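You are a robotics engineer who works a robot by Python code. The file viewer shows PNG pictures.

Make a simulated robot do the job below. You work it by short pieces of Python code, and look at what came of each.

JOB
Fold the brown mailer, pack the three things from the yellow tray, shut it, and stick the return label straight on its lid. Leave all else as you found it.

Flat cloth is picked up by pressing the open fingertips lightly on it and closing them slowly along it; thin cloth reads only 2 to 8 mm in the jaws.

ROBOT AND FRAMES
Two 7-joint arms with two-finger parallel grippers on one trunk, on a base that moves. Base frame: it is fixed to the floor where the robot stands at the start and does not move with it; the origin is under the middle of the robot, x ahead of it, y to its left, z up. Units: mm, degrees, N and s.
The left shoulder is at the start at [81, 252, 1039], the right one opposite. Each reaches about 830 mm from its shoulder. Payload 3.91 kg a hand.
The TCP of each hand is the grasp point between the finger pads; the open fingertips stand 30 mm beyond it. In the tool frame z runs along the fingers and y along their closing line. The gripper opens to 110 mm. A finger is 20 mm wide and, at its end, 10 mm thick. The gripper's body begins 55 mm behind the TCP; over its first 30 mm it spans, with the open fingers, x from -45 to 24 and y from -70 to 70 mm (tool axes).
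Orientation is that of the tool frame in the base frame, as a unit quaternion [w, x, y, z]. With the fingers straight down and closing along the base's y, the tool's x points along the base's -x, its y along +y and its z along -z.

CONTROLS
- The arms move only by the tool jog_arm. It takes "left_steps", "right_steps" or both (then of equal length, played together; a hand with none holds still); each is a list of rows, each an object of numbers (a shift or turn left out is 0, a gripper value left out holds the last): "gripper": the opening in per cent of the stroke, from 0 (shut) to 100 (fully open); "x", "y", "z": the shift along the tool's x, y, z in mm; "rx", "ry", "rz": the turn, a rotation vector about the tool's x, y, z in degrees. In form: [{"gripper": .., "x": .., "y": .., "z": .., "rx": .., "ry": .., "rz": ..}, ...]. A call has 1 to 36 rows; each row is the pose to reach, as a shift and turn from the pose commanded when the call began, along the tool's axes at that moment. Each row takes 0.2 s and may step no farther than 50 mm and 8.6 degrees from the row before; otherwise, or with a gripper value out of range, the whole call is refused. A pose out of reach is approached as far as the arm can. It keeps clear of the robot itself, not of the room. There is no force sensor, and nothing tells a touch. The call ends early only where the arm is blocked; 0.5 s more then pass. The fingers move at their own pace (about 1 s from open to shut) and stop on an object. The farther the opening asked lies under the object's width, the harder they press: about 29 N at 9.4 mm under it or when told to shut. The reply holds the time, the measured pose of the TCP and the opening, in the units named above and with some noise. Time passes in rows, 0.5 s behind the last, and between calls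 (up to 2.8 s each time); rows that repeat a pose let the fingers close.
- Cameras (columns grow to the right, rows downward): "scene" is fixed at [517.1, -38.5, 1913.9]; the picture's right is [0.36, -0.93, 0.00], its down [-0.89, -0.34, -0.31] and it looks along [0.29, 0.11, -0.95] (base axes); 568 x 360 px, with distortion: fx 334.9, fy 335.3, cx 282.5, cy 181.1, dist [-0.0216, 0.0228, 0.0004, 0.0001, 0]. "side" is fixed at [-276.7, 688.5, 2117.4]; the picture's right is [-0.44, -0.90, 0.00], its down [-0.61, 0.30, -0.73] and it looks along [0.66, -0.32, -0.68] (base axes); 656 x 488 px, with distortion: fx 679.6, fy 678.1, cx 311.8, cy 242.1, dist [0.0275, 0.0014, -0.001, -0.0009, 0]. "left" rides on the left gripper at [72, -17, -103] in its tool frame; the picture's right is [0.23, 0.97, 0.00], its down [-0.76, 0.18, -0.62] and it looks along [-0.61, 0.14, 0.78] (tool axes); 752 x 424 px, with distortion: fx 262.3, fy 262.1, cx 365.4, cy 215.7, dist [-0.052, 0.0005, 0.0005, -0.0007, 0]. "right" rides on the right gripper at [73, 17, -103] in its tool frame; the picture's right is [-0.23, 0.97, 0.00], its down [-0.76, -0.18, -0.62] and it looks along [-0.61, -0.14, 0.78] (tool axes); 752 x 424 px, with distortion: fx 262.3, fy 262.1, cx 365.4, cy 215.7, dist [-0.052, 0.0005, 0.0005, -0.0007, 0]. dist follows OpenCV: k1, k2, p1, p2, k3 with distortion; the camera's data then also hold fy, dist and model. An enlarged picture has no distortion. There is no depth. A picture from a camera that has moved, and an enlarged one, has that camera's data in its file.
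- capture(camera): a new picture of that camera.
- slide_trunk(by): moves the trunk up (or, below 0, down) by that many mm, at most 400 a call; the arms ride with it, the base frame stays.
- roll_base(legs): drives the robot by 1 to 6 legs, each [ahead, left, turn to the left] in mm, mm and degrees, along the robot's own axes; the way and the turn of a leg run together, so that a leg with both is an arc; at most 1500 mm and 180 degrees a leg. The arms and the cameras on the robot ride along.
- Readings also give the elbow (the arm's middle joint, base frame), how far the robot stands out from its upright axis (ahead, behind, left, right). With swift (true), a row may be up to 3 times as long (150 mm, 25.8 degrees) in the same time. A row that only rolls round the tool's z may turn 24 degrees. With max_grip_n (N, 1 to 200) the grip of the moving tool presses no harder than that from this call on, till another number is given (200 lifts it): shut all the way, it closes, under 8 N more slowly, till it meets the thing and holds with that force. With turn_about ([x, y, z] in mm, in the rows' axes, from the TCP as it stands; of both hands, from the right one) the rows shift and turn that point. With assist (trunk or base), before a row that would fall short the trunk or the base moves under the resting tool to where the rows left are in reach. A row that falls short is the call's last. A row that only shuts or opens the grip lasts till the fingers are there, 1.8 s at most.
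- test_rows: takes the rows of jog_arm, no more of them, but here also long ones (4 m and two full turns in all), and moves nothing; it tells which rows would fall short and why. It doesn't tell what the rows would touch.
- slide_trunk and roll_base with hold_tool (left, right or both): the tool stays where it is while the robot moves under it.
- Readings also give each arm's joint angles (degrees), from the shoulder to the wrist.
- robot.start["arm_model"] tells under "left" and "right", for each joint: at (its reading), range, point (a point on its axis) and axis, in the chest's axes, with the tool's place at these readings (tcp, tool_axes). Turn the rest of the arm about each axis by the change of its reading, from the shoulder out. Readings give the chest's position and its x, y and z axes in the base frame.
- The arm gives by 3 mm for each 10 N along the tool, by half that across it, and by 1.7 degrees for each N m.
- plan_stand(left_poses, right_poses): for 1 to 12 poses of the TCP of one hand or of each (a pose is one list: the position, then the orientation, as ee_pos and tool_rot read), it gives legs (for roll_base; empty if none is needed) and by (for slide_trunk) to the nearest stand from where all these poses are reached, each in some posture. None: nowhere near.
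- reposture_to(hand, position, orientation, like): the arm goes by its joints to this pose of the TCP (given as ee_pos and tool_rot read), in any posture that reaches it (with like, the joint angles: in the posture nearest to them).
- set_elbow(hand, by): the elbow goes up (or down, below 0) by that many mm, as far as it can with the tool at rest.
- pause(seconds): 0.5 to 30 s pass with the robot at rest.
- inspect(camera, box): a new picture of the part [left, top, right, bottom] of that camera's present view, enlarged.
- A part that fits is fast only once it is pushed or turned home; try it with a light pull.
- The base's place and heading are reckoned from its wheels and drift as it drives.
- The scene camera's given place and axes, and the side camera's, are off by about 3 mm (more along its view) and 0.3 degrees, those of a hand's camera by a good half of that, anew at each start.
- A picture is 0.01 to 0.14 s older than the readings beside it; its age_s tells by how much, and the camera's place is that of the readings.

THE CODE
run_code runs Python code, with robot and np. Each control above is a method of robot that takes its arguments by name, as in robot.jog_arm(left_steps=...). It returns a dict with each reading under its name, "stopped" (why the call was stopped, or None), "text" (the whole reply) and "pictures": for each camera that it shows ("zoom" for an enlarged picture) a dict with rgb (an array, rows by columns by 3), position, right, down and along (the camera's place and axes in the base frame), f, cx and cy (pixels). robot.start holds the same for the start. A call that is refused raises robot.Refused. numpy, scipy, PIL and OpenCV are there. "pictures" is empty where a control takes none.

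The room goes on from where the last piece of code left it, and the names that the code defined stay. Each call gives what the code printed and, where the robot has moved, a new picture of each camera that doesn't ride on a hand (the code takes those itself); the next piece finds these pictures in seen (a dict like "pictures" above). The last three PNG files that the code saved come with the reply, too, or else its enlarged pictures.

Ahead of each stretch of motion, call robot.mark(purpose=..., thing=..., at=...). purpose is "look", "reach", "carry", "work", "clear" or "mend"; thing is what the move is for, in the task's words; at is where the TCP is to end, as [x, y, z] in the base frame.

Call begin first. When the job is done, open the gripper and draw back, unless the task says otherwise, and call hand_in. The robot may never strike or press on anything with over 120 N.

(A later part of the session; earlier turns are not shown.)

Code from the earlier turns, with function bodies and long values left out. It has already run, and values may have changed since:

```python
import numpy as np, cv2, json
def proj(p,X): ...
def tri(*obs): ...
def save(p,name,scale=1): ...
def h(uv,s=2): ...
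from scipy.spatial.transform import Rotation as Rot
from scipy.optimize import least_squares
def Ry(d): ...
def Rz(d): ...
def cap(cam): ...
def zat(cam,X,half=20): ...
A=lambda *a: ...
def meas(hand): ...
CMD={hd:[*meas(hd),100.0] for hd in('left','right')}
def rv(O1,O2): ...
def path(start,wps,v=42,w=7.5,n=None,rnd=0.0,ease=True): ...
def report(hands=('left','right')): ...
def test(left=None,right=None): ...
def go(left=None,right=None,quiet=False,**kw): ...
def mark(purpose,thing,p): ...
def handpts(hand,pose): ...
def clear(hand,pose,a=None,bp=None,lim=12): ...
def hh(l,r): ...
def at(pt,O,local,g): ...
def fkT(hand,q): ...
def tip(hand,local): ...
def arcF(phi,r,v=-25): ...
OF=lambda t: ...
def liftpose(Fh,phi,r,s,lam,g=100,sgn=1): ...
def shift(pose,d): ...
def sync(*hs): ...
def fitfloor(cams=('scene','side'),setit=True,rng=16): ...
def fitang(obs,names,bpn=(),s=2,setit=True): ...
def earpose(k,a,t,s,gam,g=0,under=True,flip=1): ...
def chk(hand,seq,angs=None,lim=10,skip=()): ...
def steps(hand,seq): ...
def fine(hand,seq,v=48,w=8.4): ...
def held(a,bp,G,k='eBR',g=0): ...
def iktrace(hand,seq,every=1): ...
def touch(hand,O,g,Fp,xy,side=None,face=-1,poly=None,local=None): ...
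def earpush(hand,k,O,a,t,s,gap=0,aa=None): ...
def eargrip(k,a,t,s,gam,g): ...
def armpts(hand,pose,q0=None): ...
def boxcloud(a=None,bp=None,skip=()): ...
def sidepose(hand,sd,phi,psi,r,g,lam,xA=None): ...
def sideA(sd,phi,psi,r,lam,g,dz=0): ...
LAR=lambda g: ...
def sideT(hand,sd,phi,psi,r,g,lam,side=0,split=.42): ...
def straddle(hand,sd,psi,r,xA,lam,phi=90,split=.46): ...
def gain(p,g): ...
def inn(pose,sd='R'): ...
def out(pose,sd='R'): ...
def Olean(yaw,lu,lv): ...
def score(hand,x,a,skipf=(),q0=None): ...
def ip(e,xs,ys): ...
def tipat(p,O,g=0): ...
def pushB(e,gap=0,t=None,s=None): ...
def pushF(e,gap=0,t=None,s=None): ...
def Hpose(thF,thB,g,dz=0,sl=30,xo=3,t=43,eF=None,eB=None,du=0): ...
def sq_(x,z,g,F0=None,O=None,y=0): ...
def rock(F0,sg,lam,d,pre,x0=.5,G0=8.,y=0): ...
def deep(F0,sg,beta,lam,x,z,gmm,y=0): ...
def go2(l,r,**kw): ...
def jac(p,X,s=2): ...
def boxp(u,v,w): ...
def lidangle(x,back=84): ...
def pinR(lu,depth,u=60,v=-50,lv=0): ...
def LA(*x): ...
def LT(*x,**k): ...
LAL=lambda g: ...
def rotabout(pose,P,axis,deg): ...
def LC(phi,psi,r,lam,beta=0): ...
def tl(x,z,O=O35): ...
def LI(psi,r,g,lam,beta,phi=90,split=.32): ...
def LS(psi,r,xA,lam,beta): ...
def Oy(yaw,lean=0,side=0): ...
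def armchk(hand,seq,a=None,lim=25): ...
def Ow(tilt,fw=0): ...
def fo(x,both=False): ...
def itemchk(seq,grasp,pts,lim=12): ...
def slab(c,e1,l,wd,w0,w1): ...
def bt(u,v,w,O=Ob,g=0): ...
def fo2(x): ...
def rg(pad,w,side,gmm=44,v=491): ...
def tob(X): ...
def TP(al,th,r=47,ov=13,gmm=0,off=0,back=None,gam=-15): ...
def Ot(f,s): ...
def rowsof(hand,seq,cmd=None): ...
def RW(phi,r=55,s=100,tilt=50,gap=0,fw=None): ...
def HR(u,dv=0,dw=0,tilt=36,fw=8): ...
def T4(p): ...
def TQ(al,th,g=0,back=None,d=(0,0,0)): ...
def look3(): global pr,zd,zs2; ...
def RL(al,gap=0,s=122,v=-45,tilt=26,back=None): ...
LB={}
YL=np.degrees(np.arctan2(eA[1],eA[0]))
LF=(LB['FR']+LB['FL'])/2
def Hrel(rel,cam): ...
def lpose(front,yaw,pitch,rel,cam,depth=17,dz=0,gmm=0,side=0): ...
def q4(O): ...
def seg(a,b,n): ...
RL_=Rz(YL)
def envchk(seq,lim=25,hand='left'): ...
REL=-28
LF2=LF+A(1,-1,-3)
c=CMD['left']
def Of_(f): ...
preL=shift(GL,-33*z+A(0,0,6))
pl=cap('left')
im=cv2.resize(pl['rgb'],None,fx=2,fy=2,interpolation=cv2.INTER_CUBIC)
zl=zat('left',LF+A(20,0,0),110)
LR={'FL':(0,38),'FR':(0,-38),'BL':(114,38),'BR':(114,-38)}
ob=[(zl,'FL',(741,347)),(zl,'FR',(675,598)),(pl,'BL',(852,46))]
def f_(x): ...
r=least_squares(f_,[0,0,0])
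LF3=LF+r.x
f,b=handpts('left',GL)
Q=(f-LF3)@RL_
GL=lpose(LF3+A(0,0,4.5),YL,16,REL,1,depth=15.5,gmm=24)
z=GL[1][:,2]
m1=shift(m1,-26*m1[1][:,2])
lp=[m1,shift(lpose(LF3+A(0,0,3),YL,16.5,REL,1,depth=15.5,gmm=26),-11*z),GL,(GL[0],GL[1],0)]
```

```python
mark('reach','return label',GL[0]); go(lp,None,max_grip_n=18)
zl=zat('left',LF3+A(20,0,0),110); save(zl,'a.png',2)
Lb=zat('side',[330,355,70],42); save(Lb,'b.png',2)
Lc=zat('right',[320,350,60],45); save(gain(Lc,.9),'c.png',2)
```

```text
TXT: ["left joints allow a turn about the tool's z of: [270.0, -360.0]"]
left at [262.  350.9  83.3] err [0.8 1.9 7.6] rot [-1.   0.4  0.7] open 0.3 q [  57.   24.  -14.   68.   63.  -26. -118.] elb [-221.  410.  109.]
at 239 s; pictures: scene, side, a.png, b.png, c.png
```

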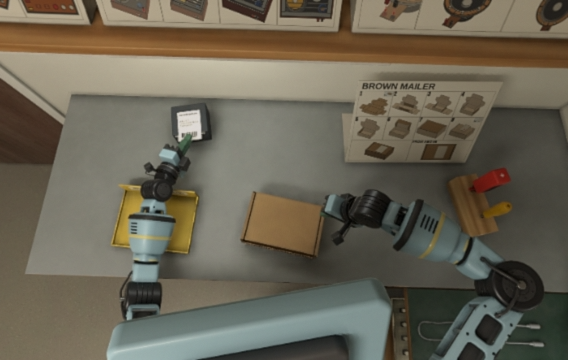

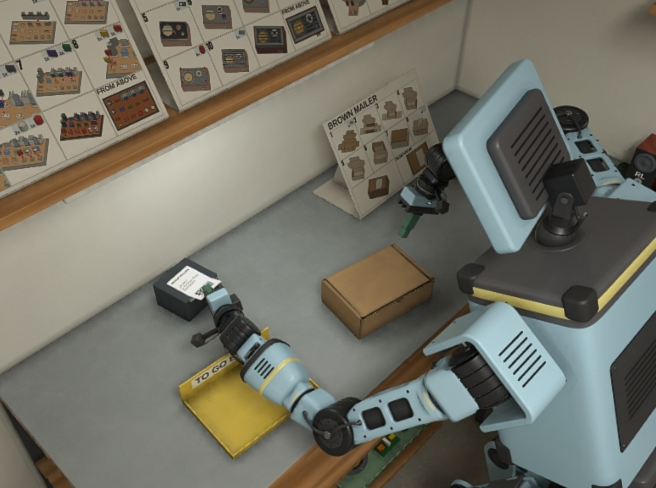

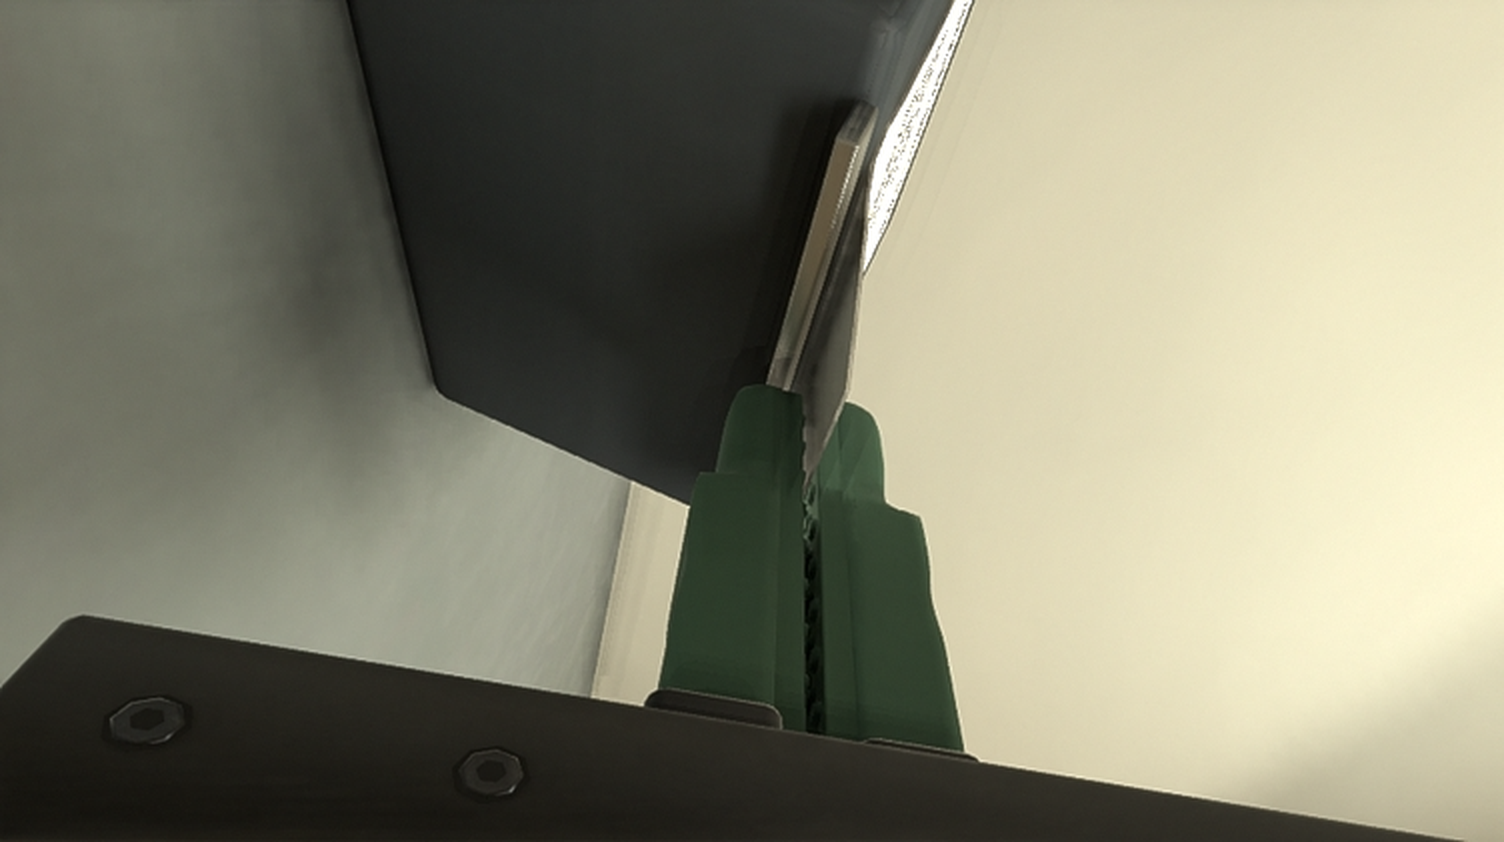

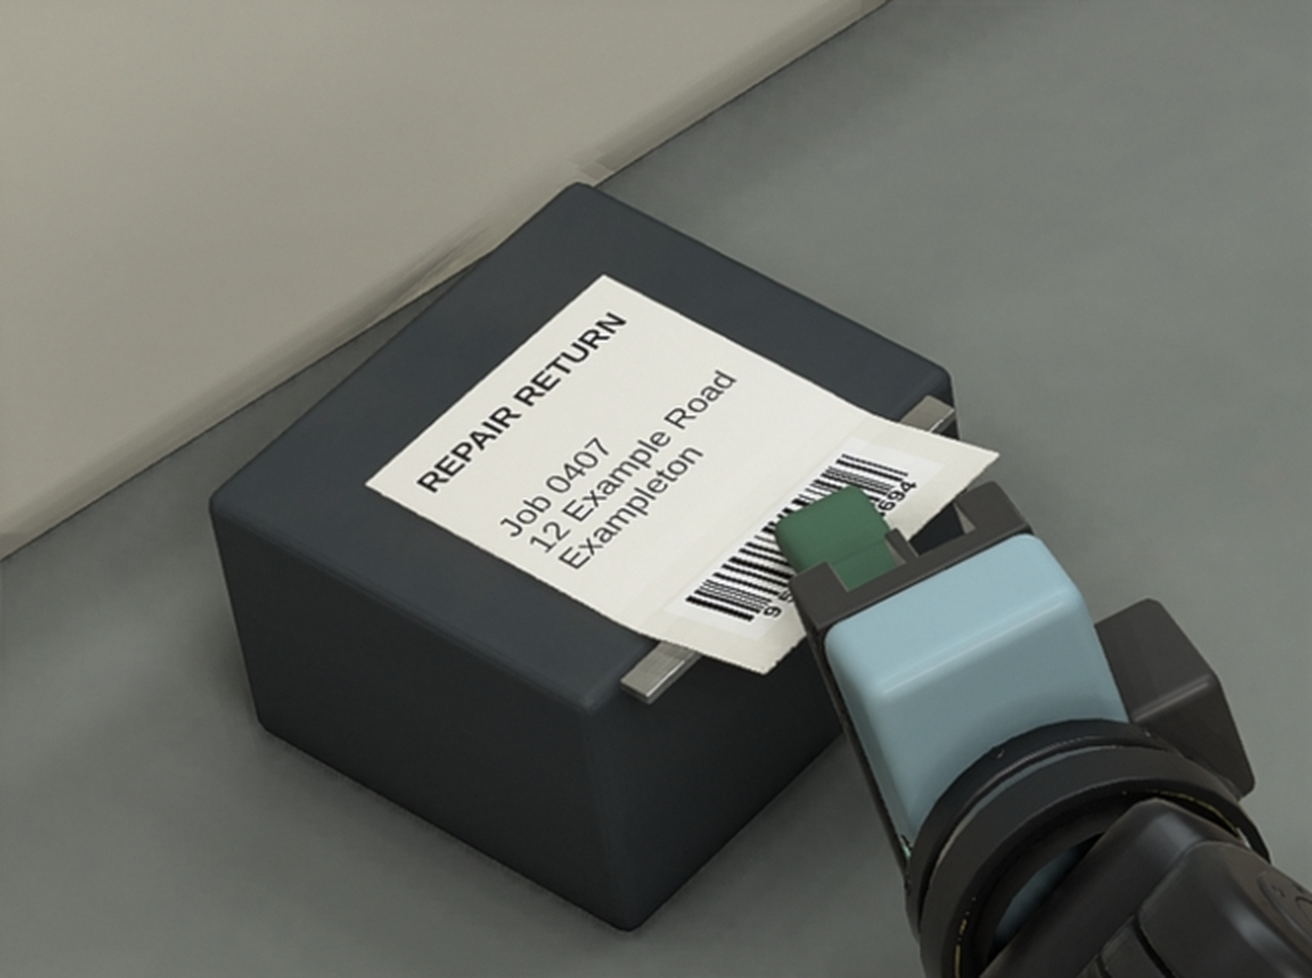

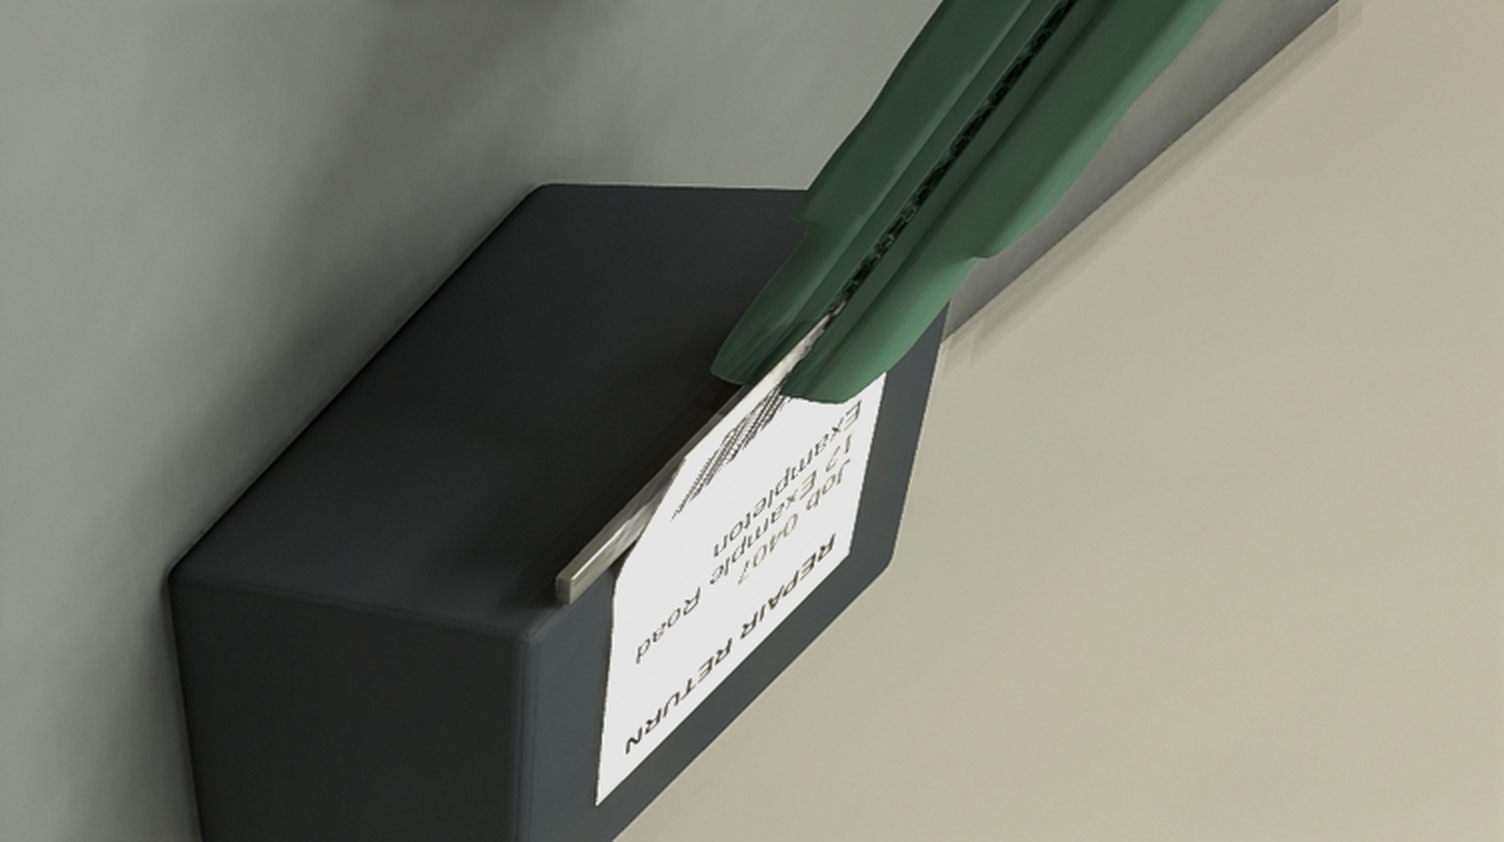

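```python
c=CMD['left']; eA=RL_[:,0]
lp=[shift(c,A(0,0,z_)+d*eA) for z_,d in((8,.3),(15,1),(23,2),(32,2.5),(44,1),(58,-4))]
mark('carry','return label',lp[-1][0]); go(lp,None)
zl=zat('left',LF3+A(20,0,50),140); save(zl,'a.png',2)
Lb=zat('side',[330,355,100],46); save(Lb,'b.png',2)
Lc=zat('right',[320,350,85],50); save(gain(Lc,.9),'c.png',2)
```

```text
TXT: ["left joints allow a turn about the tool's z of: [260.0, -250.0]"]
left at [258.1 348.9 133.2] err [ 0.9  0.6 -0.5] rot [0.4 0.5 0.4] open 0.0 q [  58.   25.  -11.   76.   51.  -34. -105.] elb [-219.  415.  111.]
at 241 s; pictures: scene, side, a.png, b.png, c.png
```

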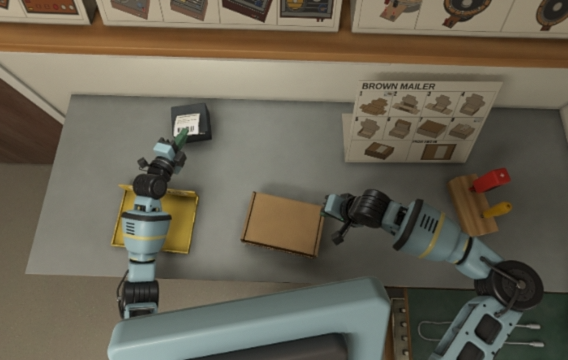

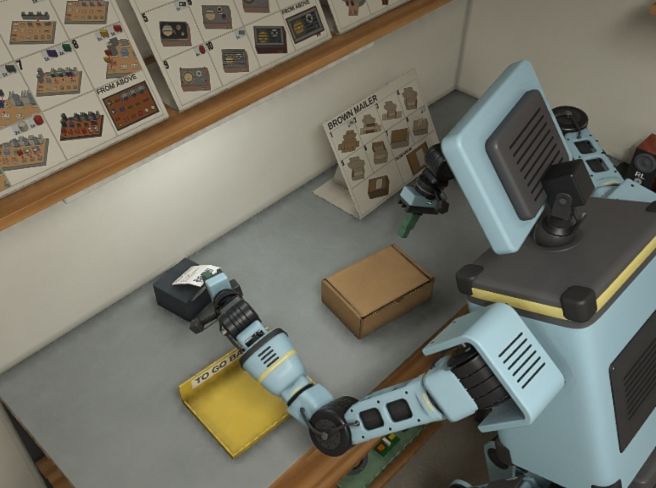

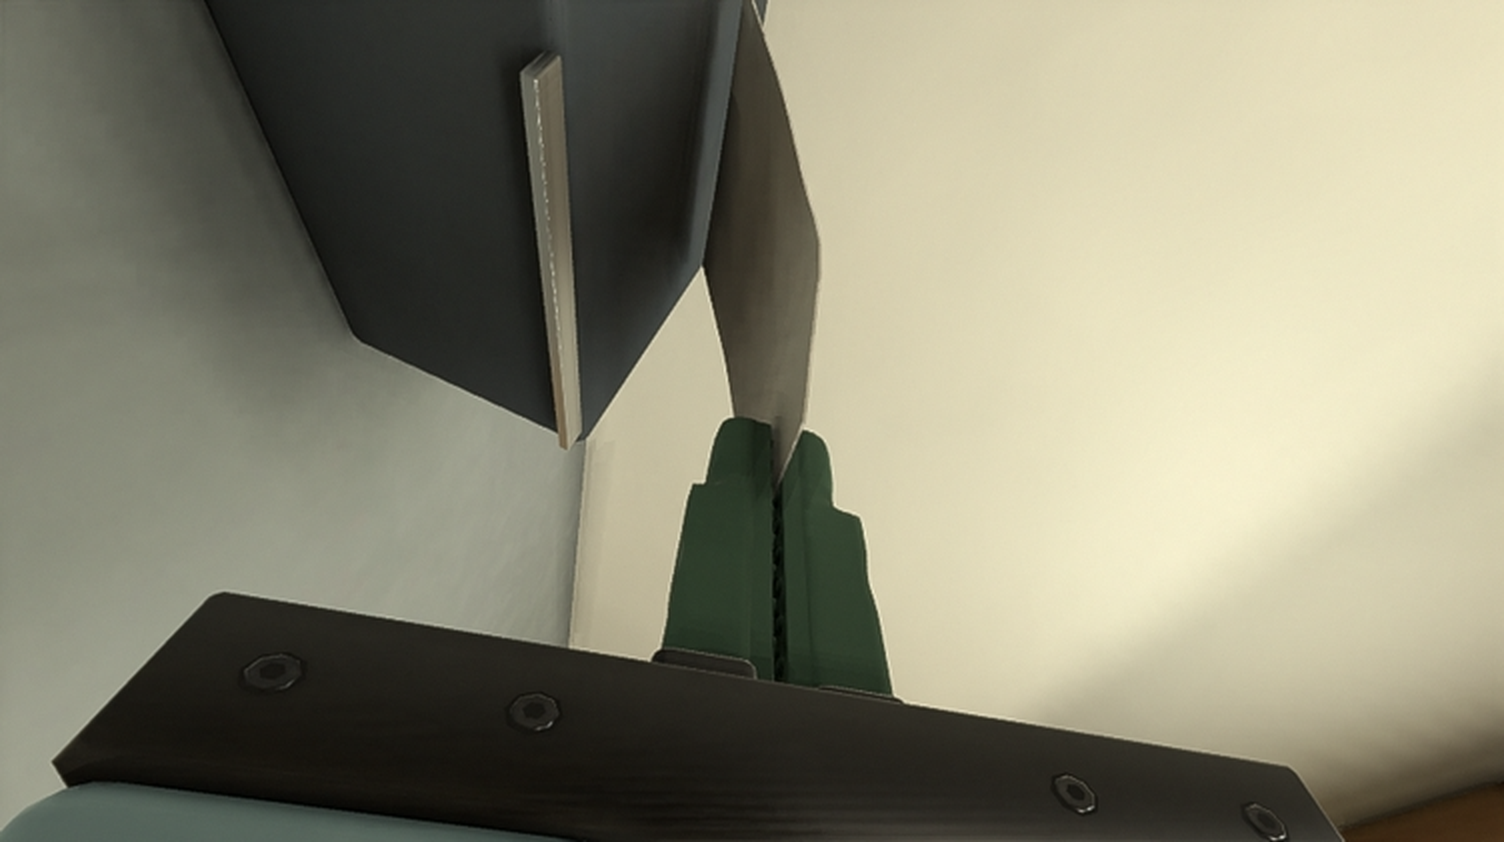

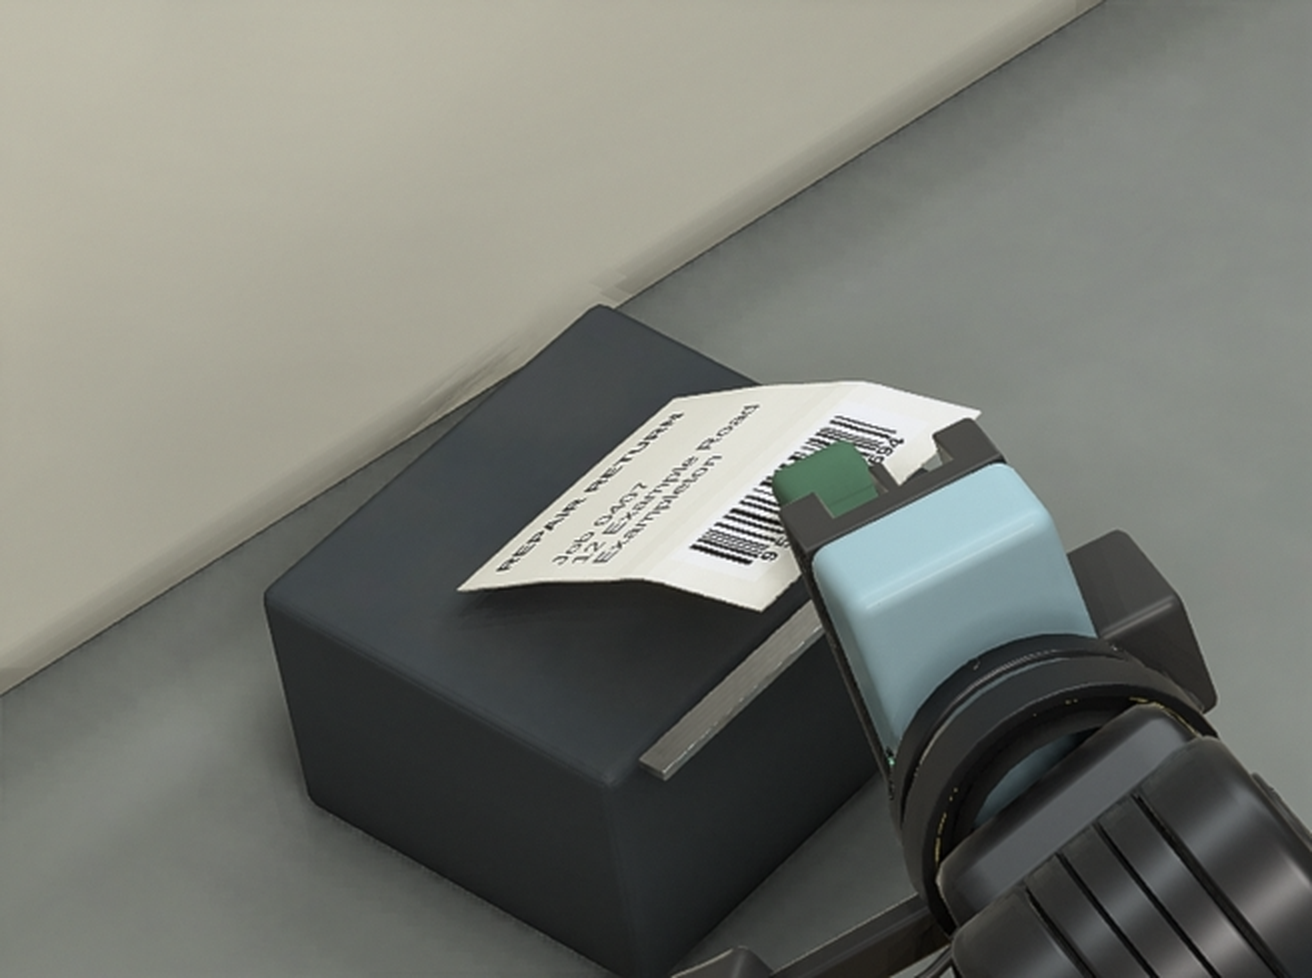

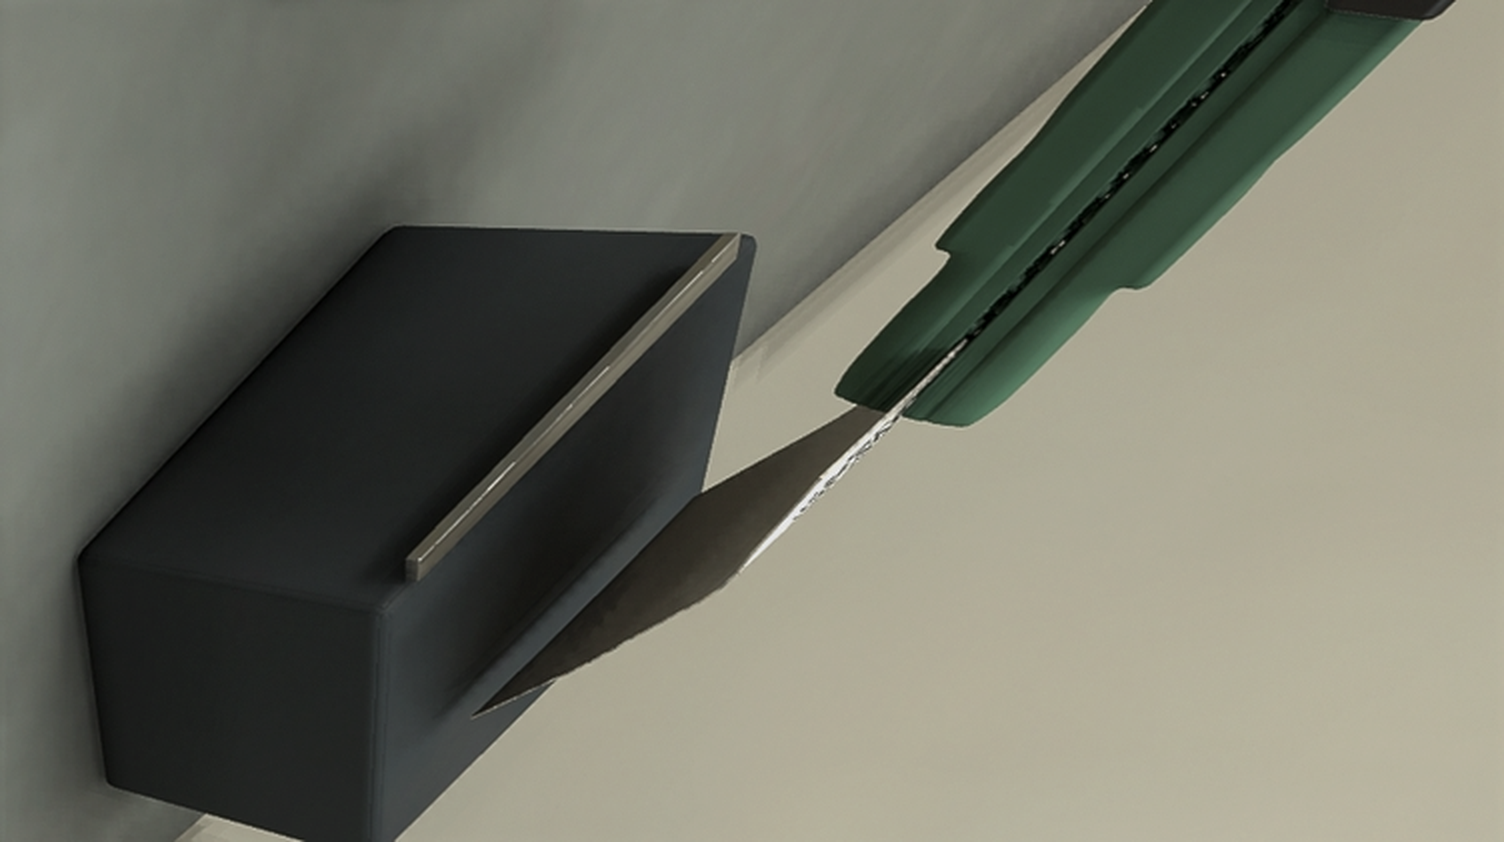

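```python
report()
print(tip('left',[0,0,30]))
a=zat('side',A(300,340,100),45); save(a,'a.png')
b=zat('scene',A(300,340,100),40); save(b,'b.png')
c=cap('left'); save(c,'c.png',2)
```

```text
left at [258.1 348.9 133.2] err [ 0.9  0.6 -0.5] rot [0.4 0.5 0.4] open 0.0 q [  58.   25.  -11.   76.   51.  -34. -105.] elb [-219.  415.  111.]
right at [  25.3 -100.4  160.2] err [-0.2 -0.4 -1.8] rot [ 0.3 -0.1 -0.1] open 0.0 q [ 119.   45. -100.  109.   96.  -58.   80.] elb [-166. -438.  366.]
[285.8 340.  125.7]
at 241 s; pictures: a.png, b.png, c.png
```

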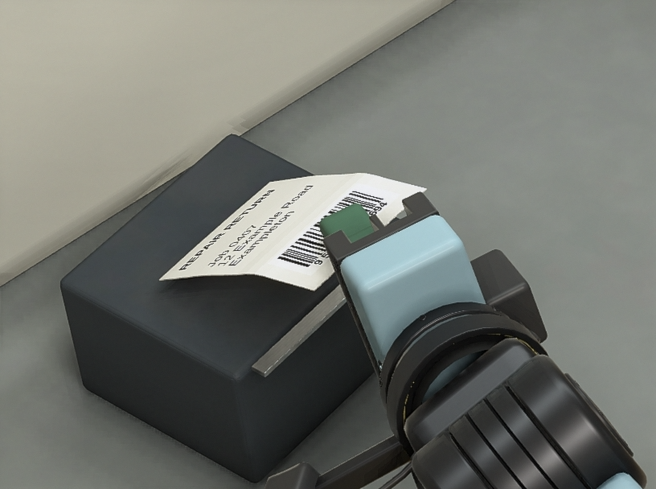

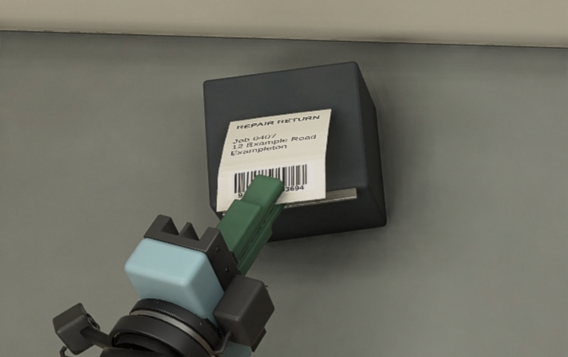

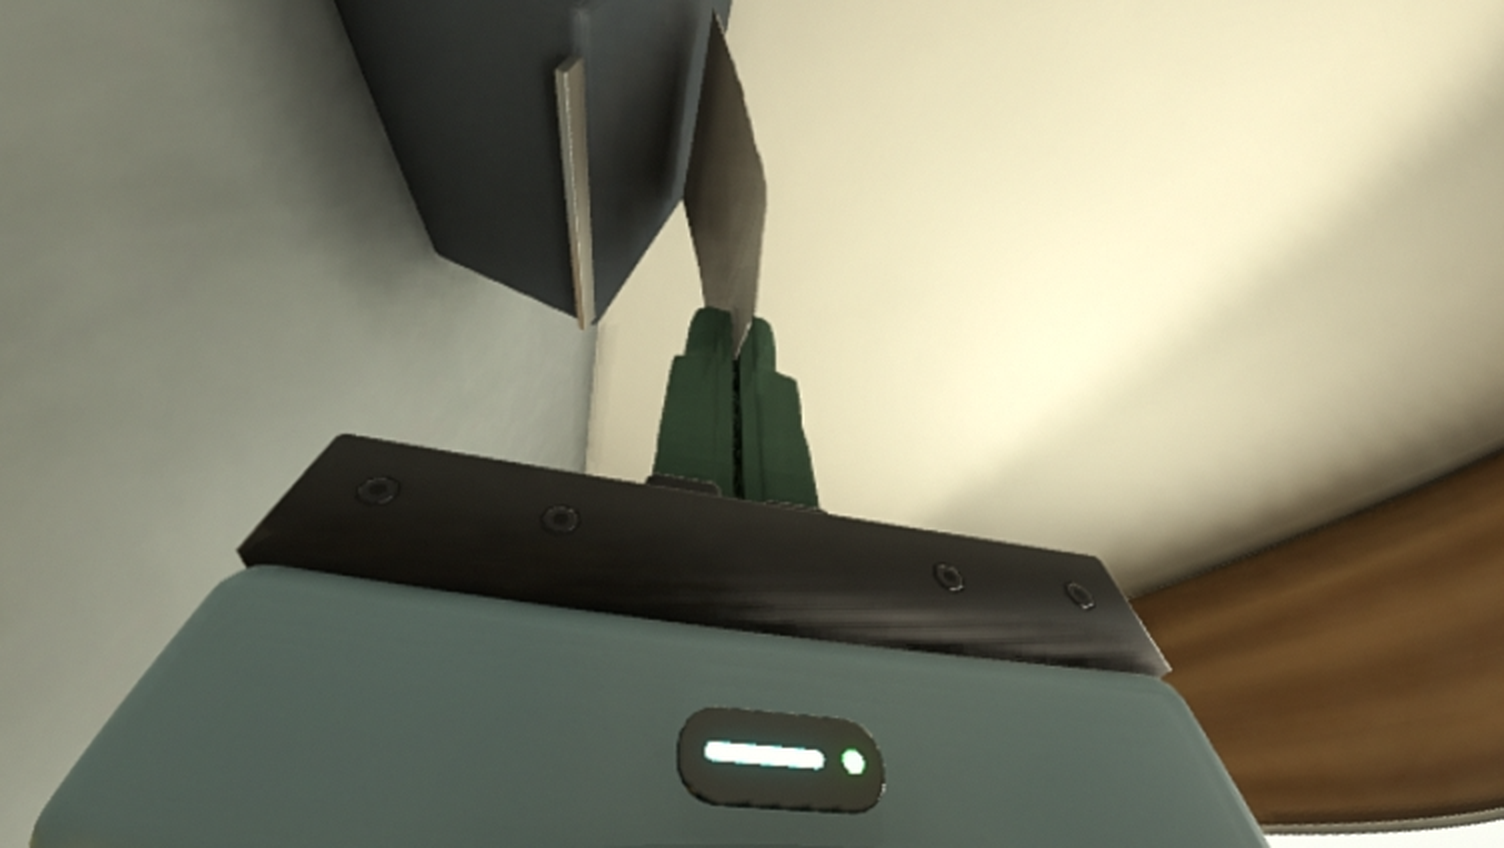

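```python
for nm,ua,ub in [('BL',(160,279),(229,110)),('BR',(272,181),(331,109)),('FR',(426,189),(326,199)),('hR',(361,173),(326,165)),('hL',(258,274),(219,162))]:
    print(nm,tri((a,ua),(b,ub)))
print(tri((a,(160,279)),(b,(229,110)),(c,h((714,10)))))
print(tri((a,(272,181)),(b,(331,109)),(c,h((684,198)))))
a2=zat('side',A(330,345,100),26); save(a2,'a.png',2)
b2=zat('scene',A(320,345,100),18); save(b2,'b.png',2)
```

```text
BL (array([362.5, 395.8,  80.8]), [5.6, 5.6])
BR (array([370.8, 320.7,  80.3]), [1.3, 1.3])
FR (array([273.3, 302.4, 129.2]), [0.1, 0.1])
hR (array([308.3, 309.8, 118.2]), [2.4, 2.4])
hL (array([299.1, 382.9, 120.3]), [5.0, 5.0])
(array([363.5, 394.4,  77.4]), [4.2, 7.3, 3.3])
(array([372.5, 320.6,  77.2]), [1.7, 1.9, 1.1])
at 241 s; pictures: a.png, b.png
```

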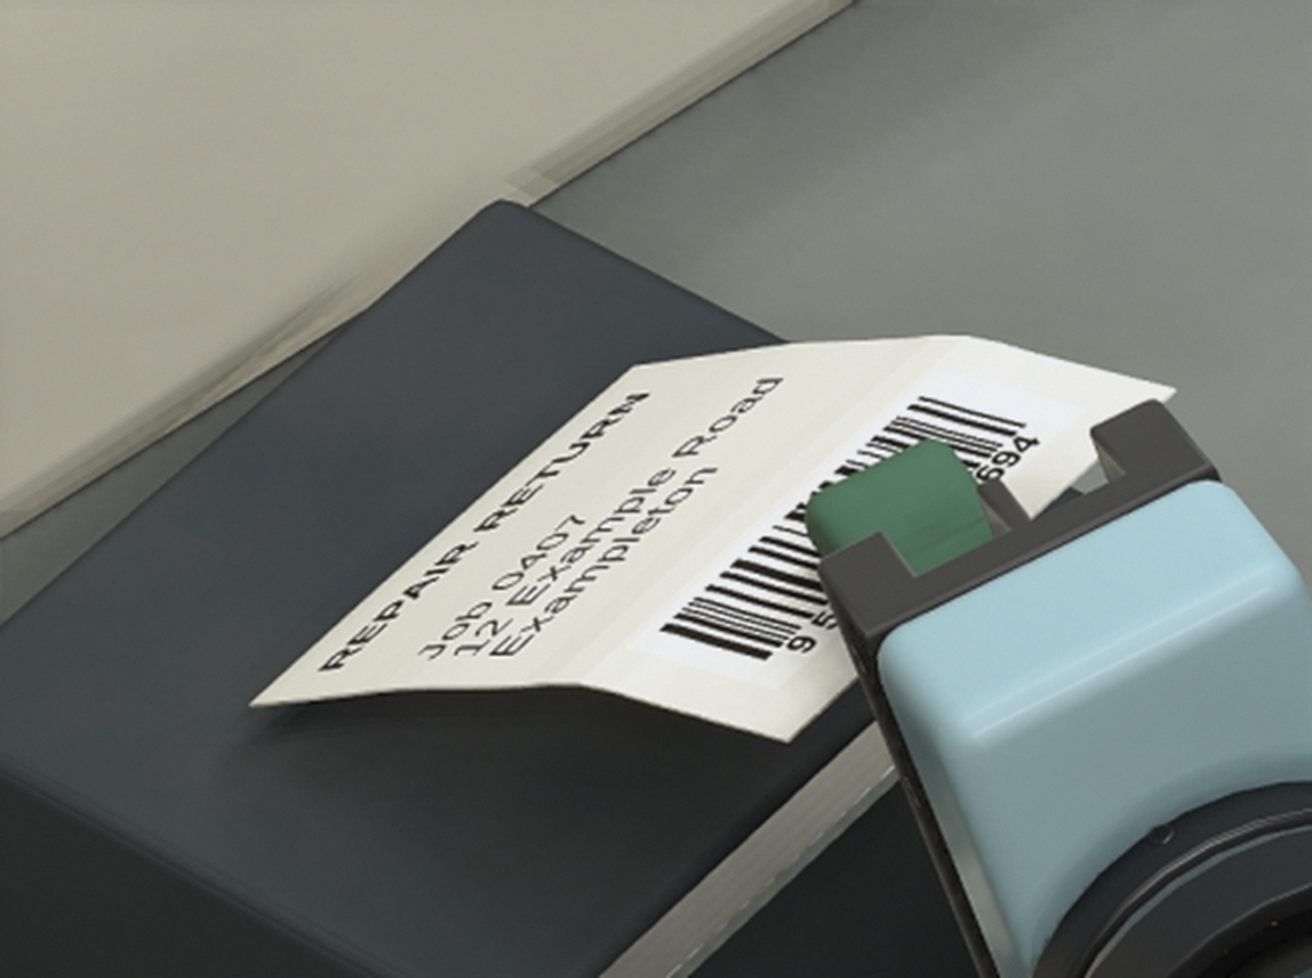

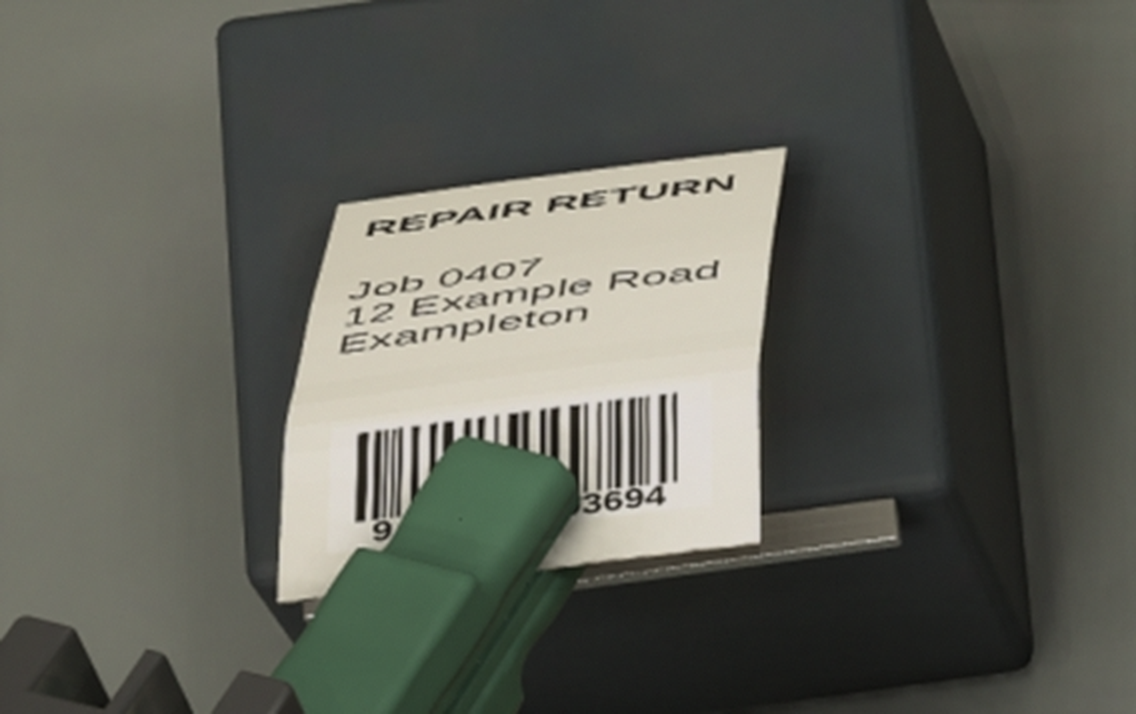

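```python
L0={}
for nm,ua,ub in [('BL',(250,706),(338,204)),('BR',(634,366),(787,147)),('hR',(955,335),(759,375)),('FR',(1177,388),(760,543)),('FL',(789,741),(277,602)),('hL',(578,684),(286,425))]:
    X,r=tri((a2,h(ua)),(b2,h(ub))); L0[nm]=X; print(nm,X,r)
p,O=meas('left')
for k,X in L0.items(): print(k,O.T@(X-p))
for k1,k2 in(('BR','BL'),('hR','hL'),('FR','FL')):
    d=L0[k2]-L0[k1]; print(k1,k2,np.linalg.norm(d).round(1),np.degrees(np.arctan2(-d[0],d[1])).round(2),d[2].round(1))
for k1,k2 in(('FR','BR'),('FL','BL'),('FR','hR'),('FL','hL'),('hR','BR'),('hL','BL')):
    d=L0[k2]-L0[k1]; print(k1,k2,np.linalg.norm(d).round(1),np.degrees(np.arctan2(d[1],d[0])).round(2),'pitch',np.degrees(np.arctan2(-d[2],np.hypot(d[0],d[1]))).round(1))
z=zat('scene',A(270,-260,0),30); save(z,'c.png',2)
```

```text
BL [357.6 396.   80. ] [1.2, 1.2]
BR [371.9 321.   79. ] [0.9, 0.9]
hR [309.5 309.7 119. ] [0.5, 0.5]
FR [273.  302.4 130.4] [0.4, 0.4]
FL [259.2 377.3 131.7] [0.8, 0.8]
hL [295.5 384.1 120.6] [1.0, 1.0]
BL [ 78.7 -21.7  91.1]
BR [ 11.2 -21.9 126.7]
hR [-21.5  -1.2  62.5]
FR [-39.9  -0.6  28.2]
FL [27.7  0.1 -7. ]
hL [45.4 -0.2 27.2]
BR BL 76.3 10.79 1.0
hR hL 75.7 10.67 1.6
FR FL 76.2 10.44 1.3
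FR BR 113.0 10.63 pitch 27.1
FL BL 112.7 10.73 pitch 27.3
FR hR 38.9 11.31 pitch 17.0
FL hL 38.5 10.51 pitch 16.7
hR BR 74.9 10.23 pitch 32.3
hL BL 75.2 10.85 pitch 32.8
at 241 s; pictures: c.png
```

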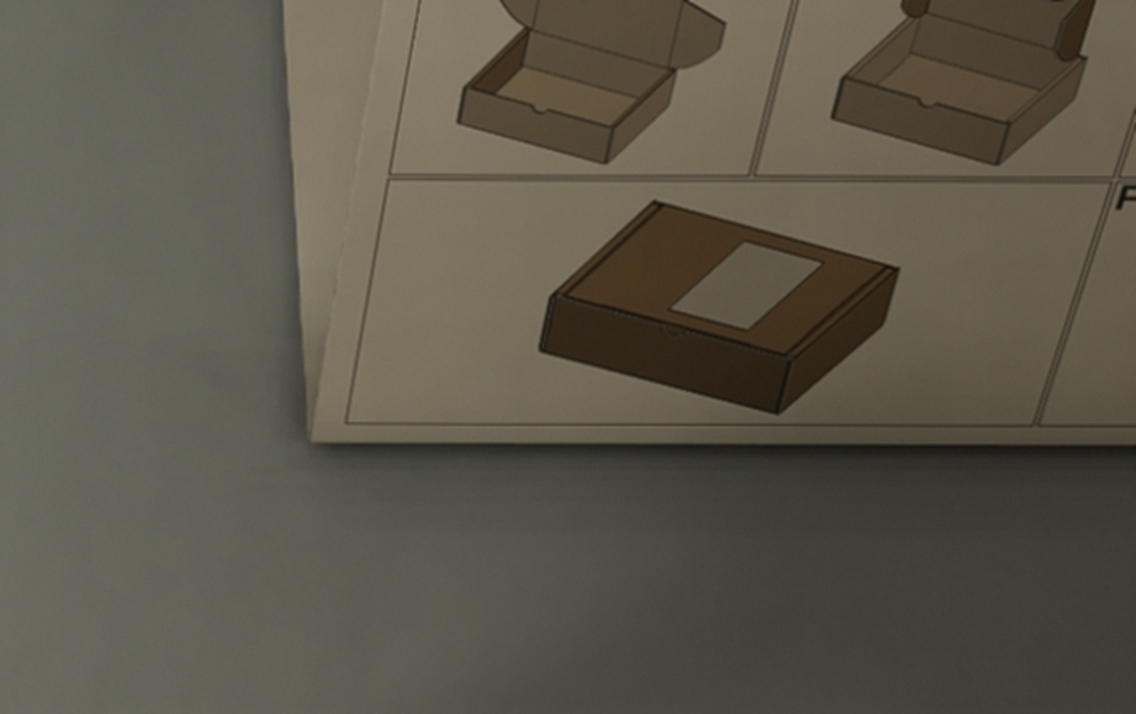

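```python
z=zat('scene',A(290,-330,40),42); z['rgb']=np.clip(z['rgb']*1.8,0,255).astype(np.uint8); save(z,'a.png',2)
z=zat('scene',boxp(0,0,75),45); save(z,'b.png',2)
z=zat('side',boxp(0,0,75),60); save(z,'c.png',2)
```

```text
at 241 s; pictures: a.png, b.png, c.png
```

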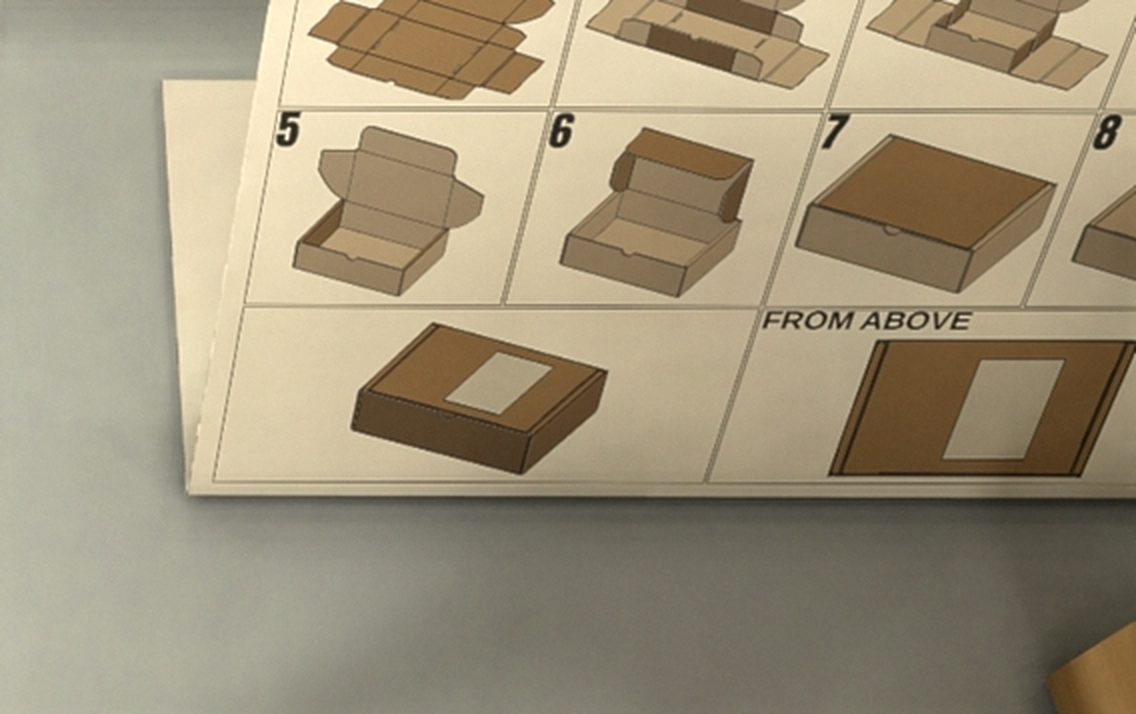

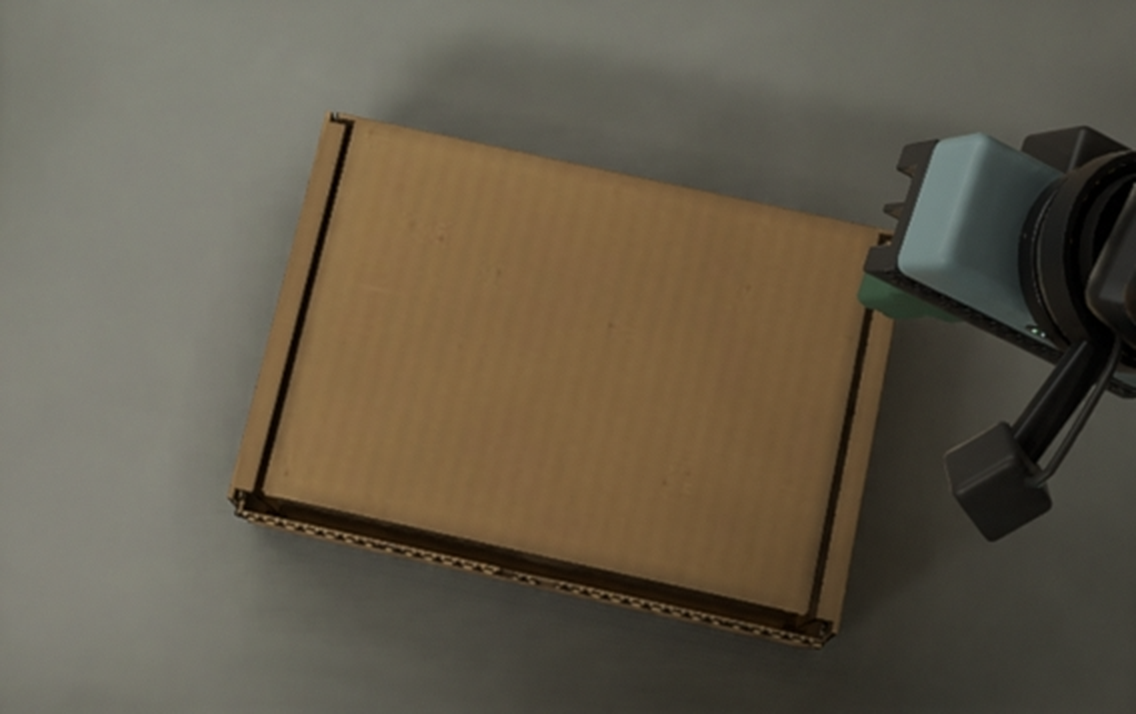

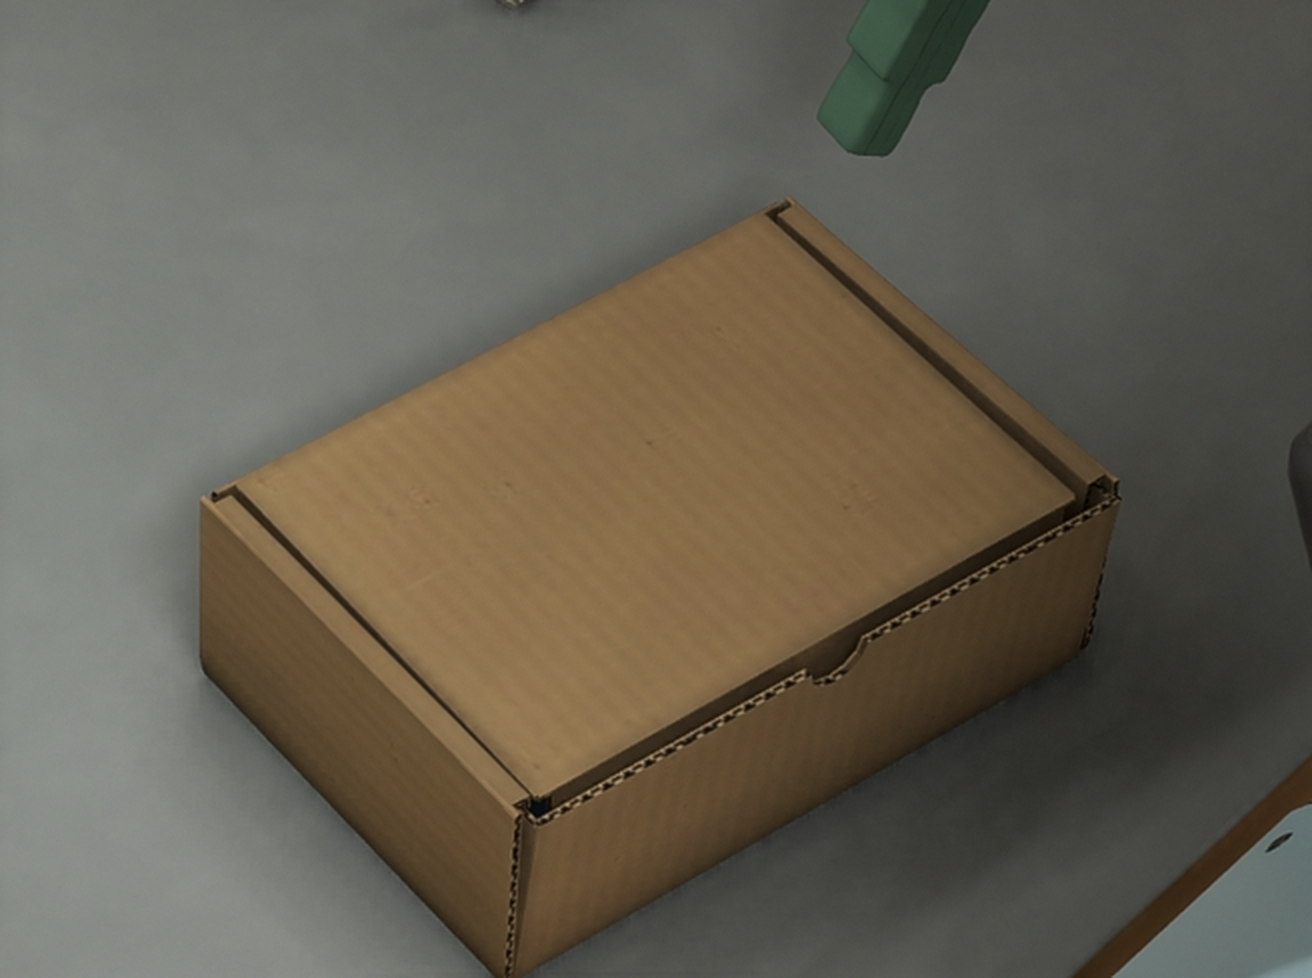

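```python
zb=zat('scene',boxp(0,0,75),45); zc=z
LC={}
for nm,ub,uc in[('BL',(353,122),(235,487)),('BR',(878,236),(767,212)),('FL',(263,492),(538,793)),('FR',(812,614),(1075,497))]:
    X,r=tri((zb,h(ub)),(zc,h(uc))); LC[nm]=X; print(nm,tob(X),r)
for k1,k2 in(('BR','BL'),('FR','FL')):
    d=LC[k2]-LC[k1]; print(k1,k2,np.degrees(np.arctan2(-d[0],d[1])).round(2))
for k1,k2 in(('FR','BR'),('FL','BL')):
    d=LC[k2]-LC[k1]; print(k1,k2,np.degrees(np.arctan2(d[1],d[0])).round(2))
```

```text
BL [ 75.  106.4  76. ] [0.0, 0.0]
BR [  74.3 -104.3   78.1] [0.4, 0.4]
FL [-73.4 105.   73.6] [0.2, 0.2]
FR [ -71.6 -106.8   69. ] [1.0, 1.0]
BR BL -10.83
FR FL -10.18
FR BR -9.68
FL BL -10.11
at 241 s; pictures: 1072_zoom.png
```

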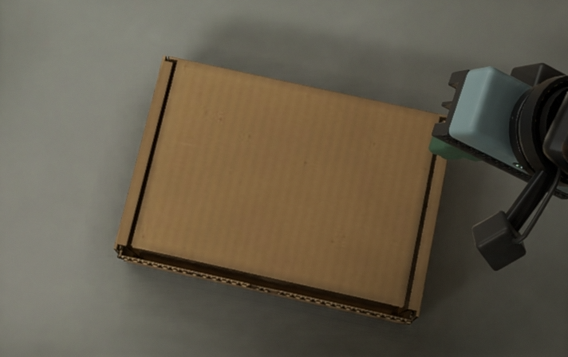

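```python
LT=A(-6.1,0,10.6); RELm=-27.5
def Lp(front,yaw,pitch,g=0):
    return at(np.array(front),Rz(yaw)@Ry(pitch)@Hrel(RELm,1),LT,g)
sync('left')
x0=Lp((L0['FL']+L0['FR'])/2,10.65,16.5); print(x0[0]-CMD['left'][0],rv(x0[1],CMD['left'][1]))
YT=-10.45
hov=Lp(boxp(-44,-20.3,141),YT,16)
up=Lp(A(245,322,152),9,16)
mid=Lp(boxp(-35,15,154),YT+2,16)
seq=path(CMD['left'],[up,mid,hov],v=30,w=5,rnd=1.2)
print(len(seq),steps('left',seq)); chk('left',seq,lim=25); print(armchk('left',seq),envchk(seq)); print(hh(seq,None)); iktrace('left',seq,3); test(seq)
fin=Lp(boxp(-55,-20.3,92),YT,16); print(clear('left',fin,lim=25),armchk('left',[hov,fin]))
test(seq+path(hov,[fin]))
```

```text
[-0.1 -0.  -0.3] [-0.1  0.   0.6]
17 ('max step', np.float64(29.2), np.float64(1.4))
[(4, {'table': 24}, np.float64(0.0)), (5, {'table': 16}, np.float64(0.0)), (6, {'table': 9}, np.float64(0.0)), (7, {'table': 3}, np.float64(0.0)), (8, {'table': -3}, np.float64(0.0)), (9, {'table': -9}, np.float64(0.0)), (10, {'table': -14}, np.float64(0.0)), (11, {'table': -19}, np.float64(0.0)), (12, {'table': -23}, np.float64(0.0)), (13, {'table': -28}, np.float64(0.0)), (14, {'table': -31}, np.float64(0.0)), (15, {'table': -33}, np.float64(0.0)), (16, {'table': -33}, np.float64(0.0))] []
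[420. 398. 376. 352. 329. 307. 286. 264. 244. 218. 192. 167. 145. 124. 105.  92.  86.]
   0 [  57.   26.  -12.   80.   50.  -36. -102.] 0.0 [-224.  419.  112.]
   3 [ 49.  26. -12.  98.  41. -41. -91.] 0.0 [-259.  419.   87.]
   6 [ 42.  24. -15. 112.  33. -45. -83.] 0.0 [-291.  408.   64.]
   9 [ 37.  21. -20. 123.  24. -49. -78.] 0.0 [-318.  389.   46.]
   12 [ 32.  17. -28. 131.  15. -53. -74.] 0.0 [-341.  363.   32.]
   15 [ 30.  13. -38. 133.   5. -54. -72.] 0.0 [-358.  335.   22.]
   16 [ 30.  12. -40. 133.   3. -54. -71.] 0.0 [-358.  333.   22.]
test: every row is in reach
{'fing:front': 9.7, 'fing:lid': 4.4, 'fing:tuck': 11.6, 'body:front': 15.6, 'body:eFL': 24.1} [(0, {'table': -42}, np.float64(0.0)), (1, {'table': -41}, np.float64(0.0))]
test: every row is in reach
at 241 s; pictures: scene, side
```

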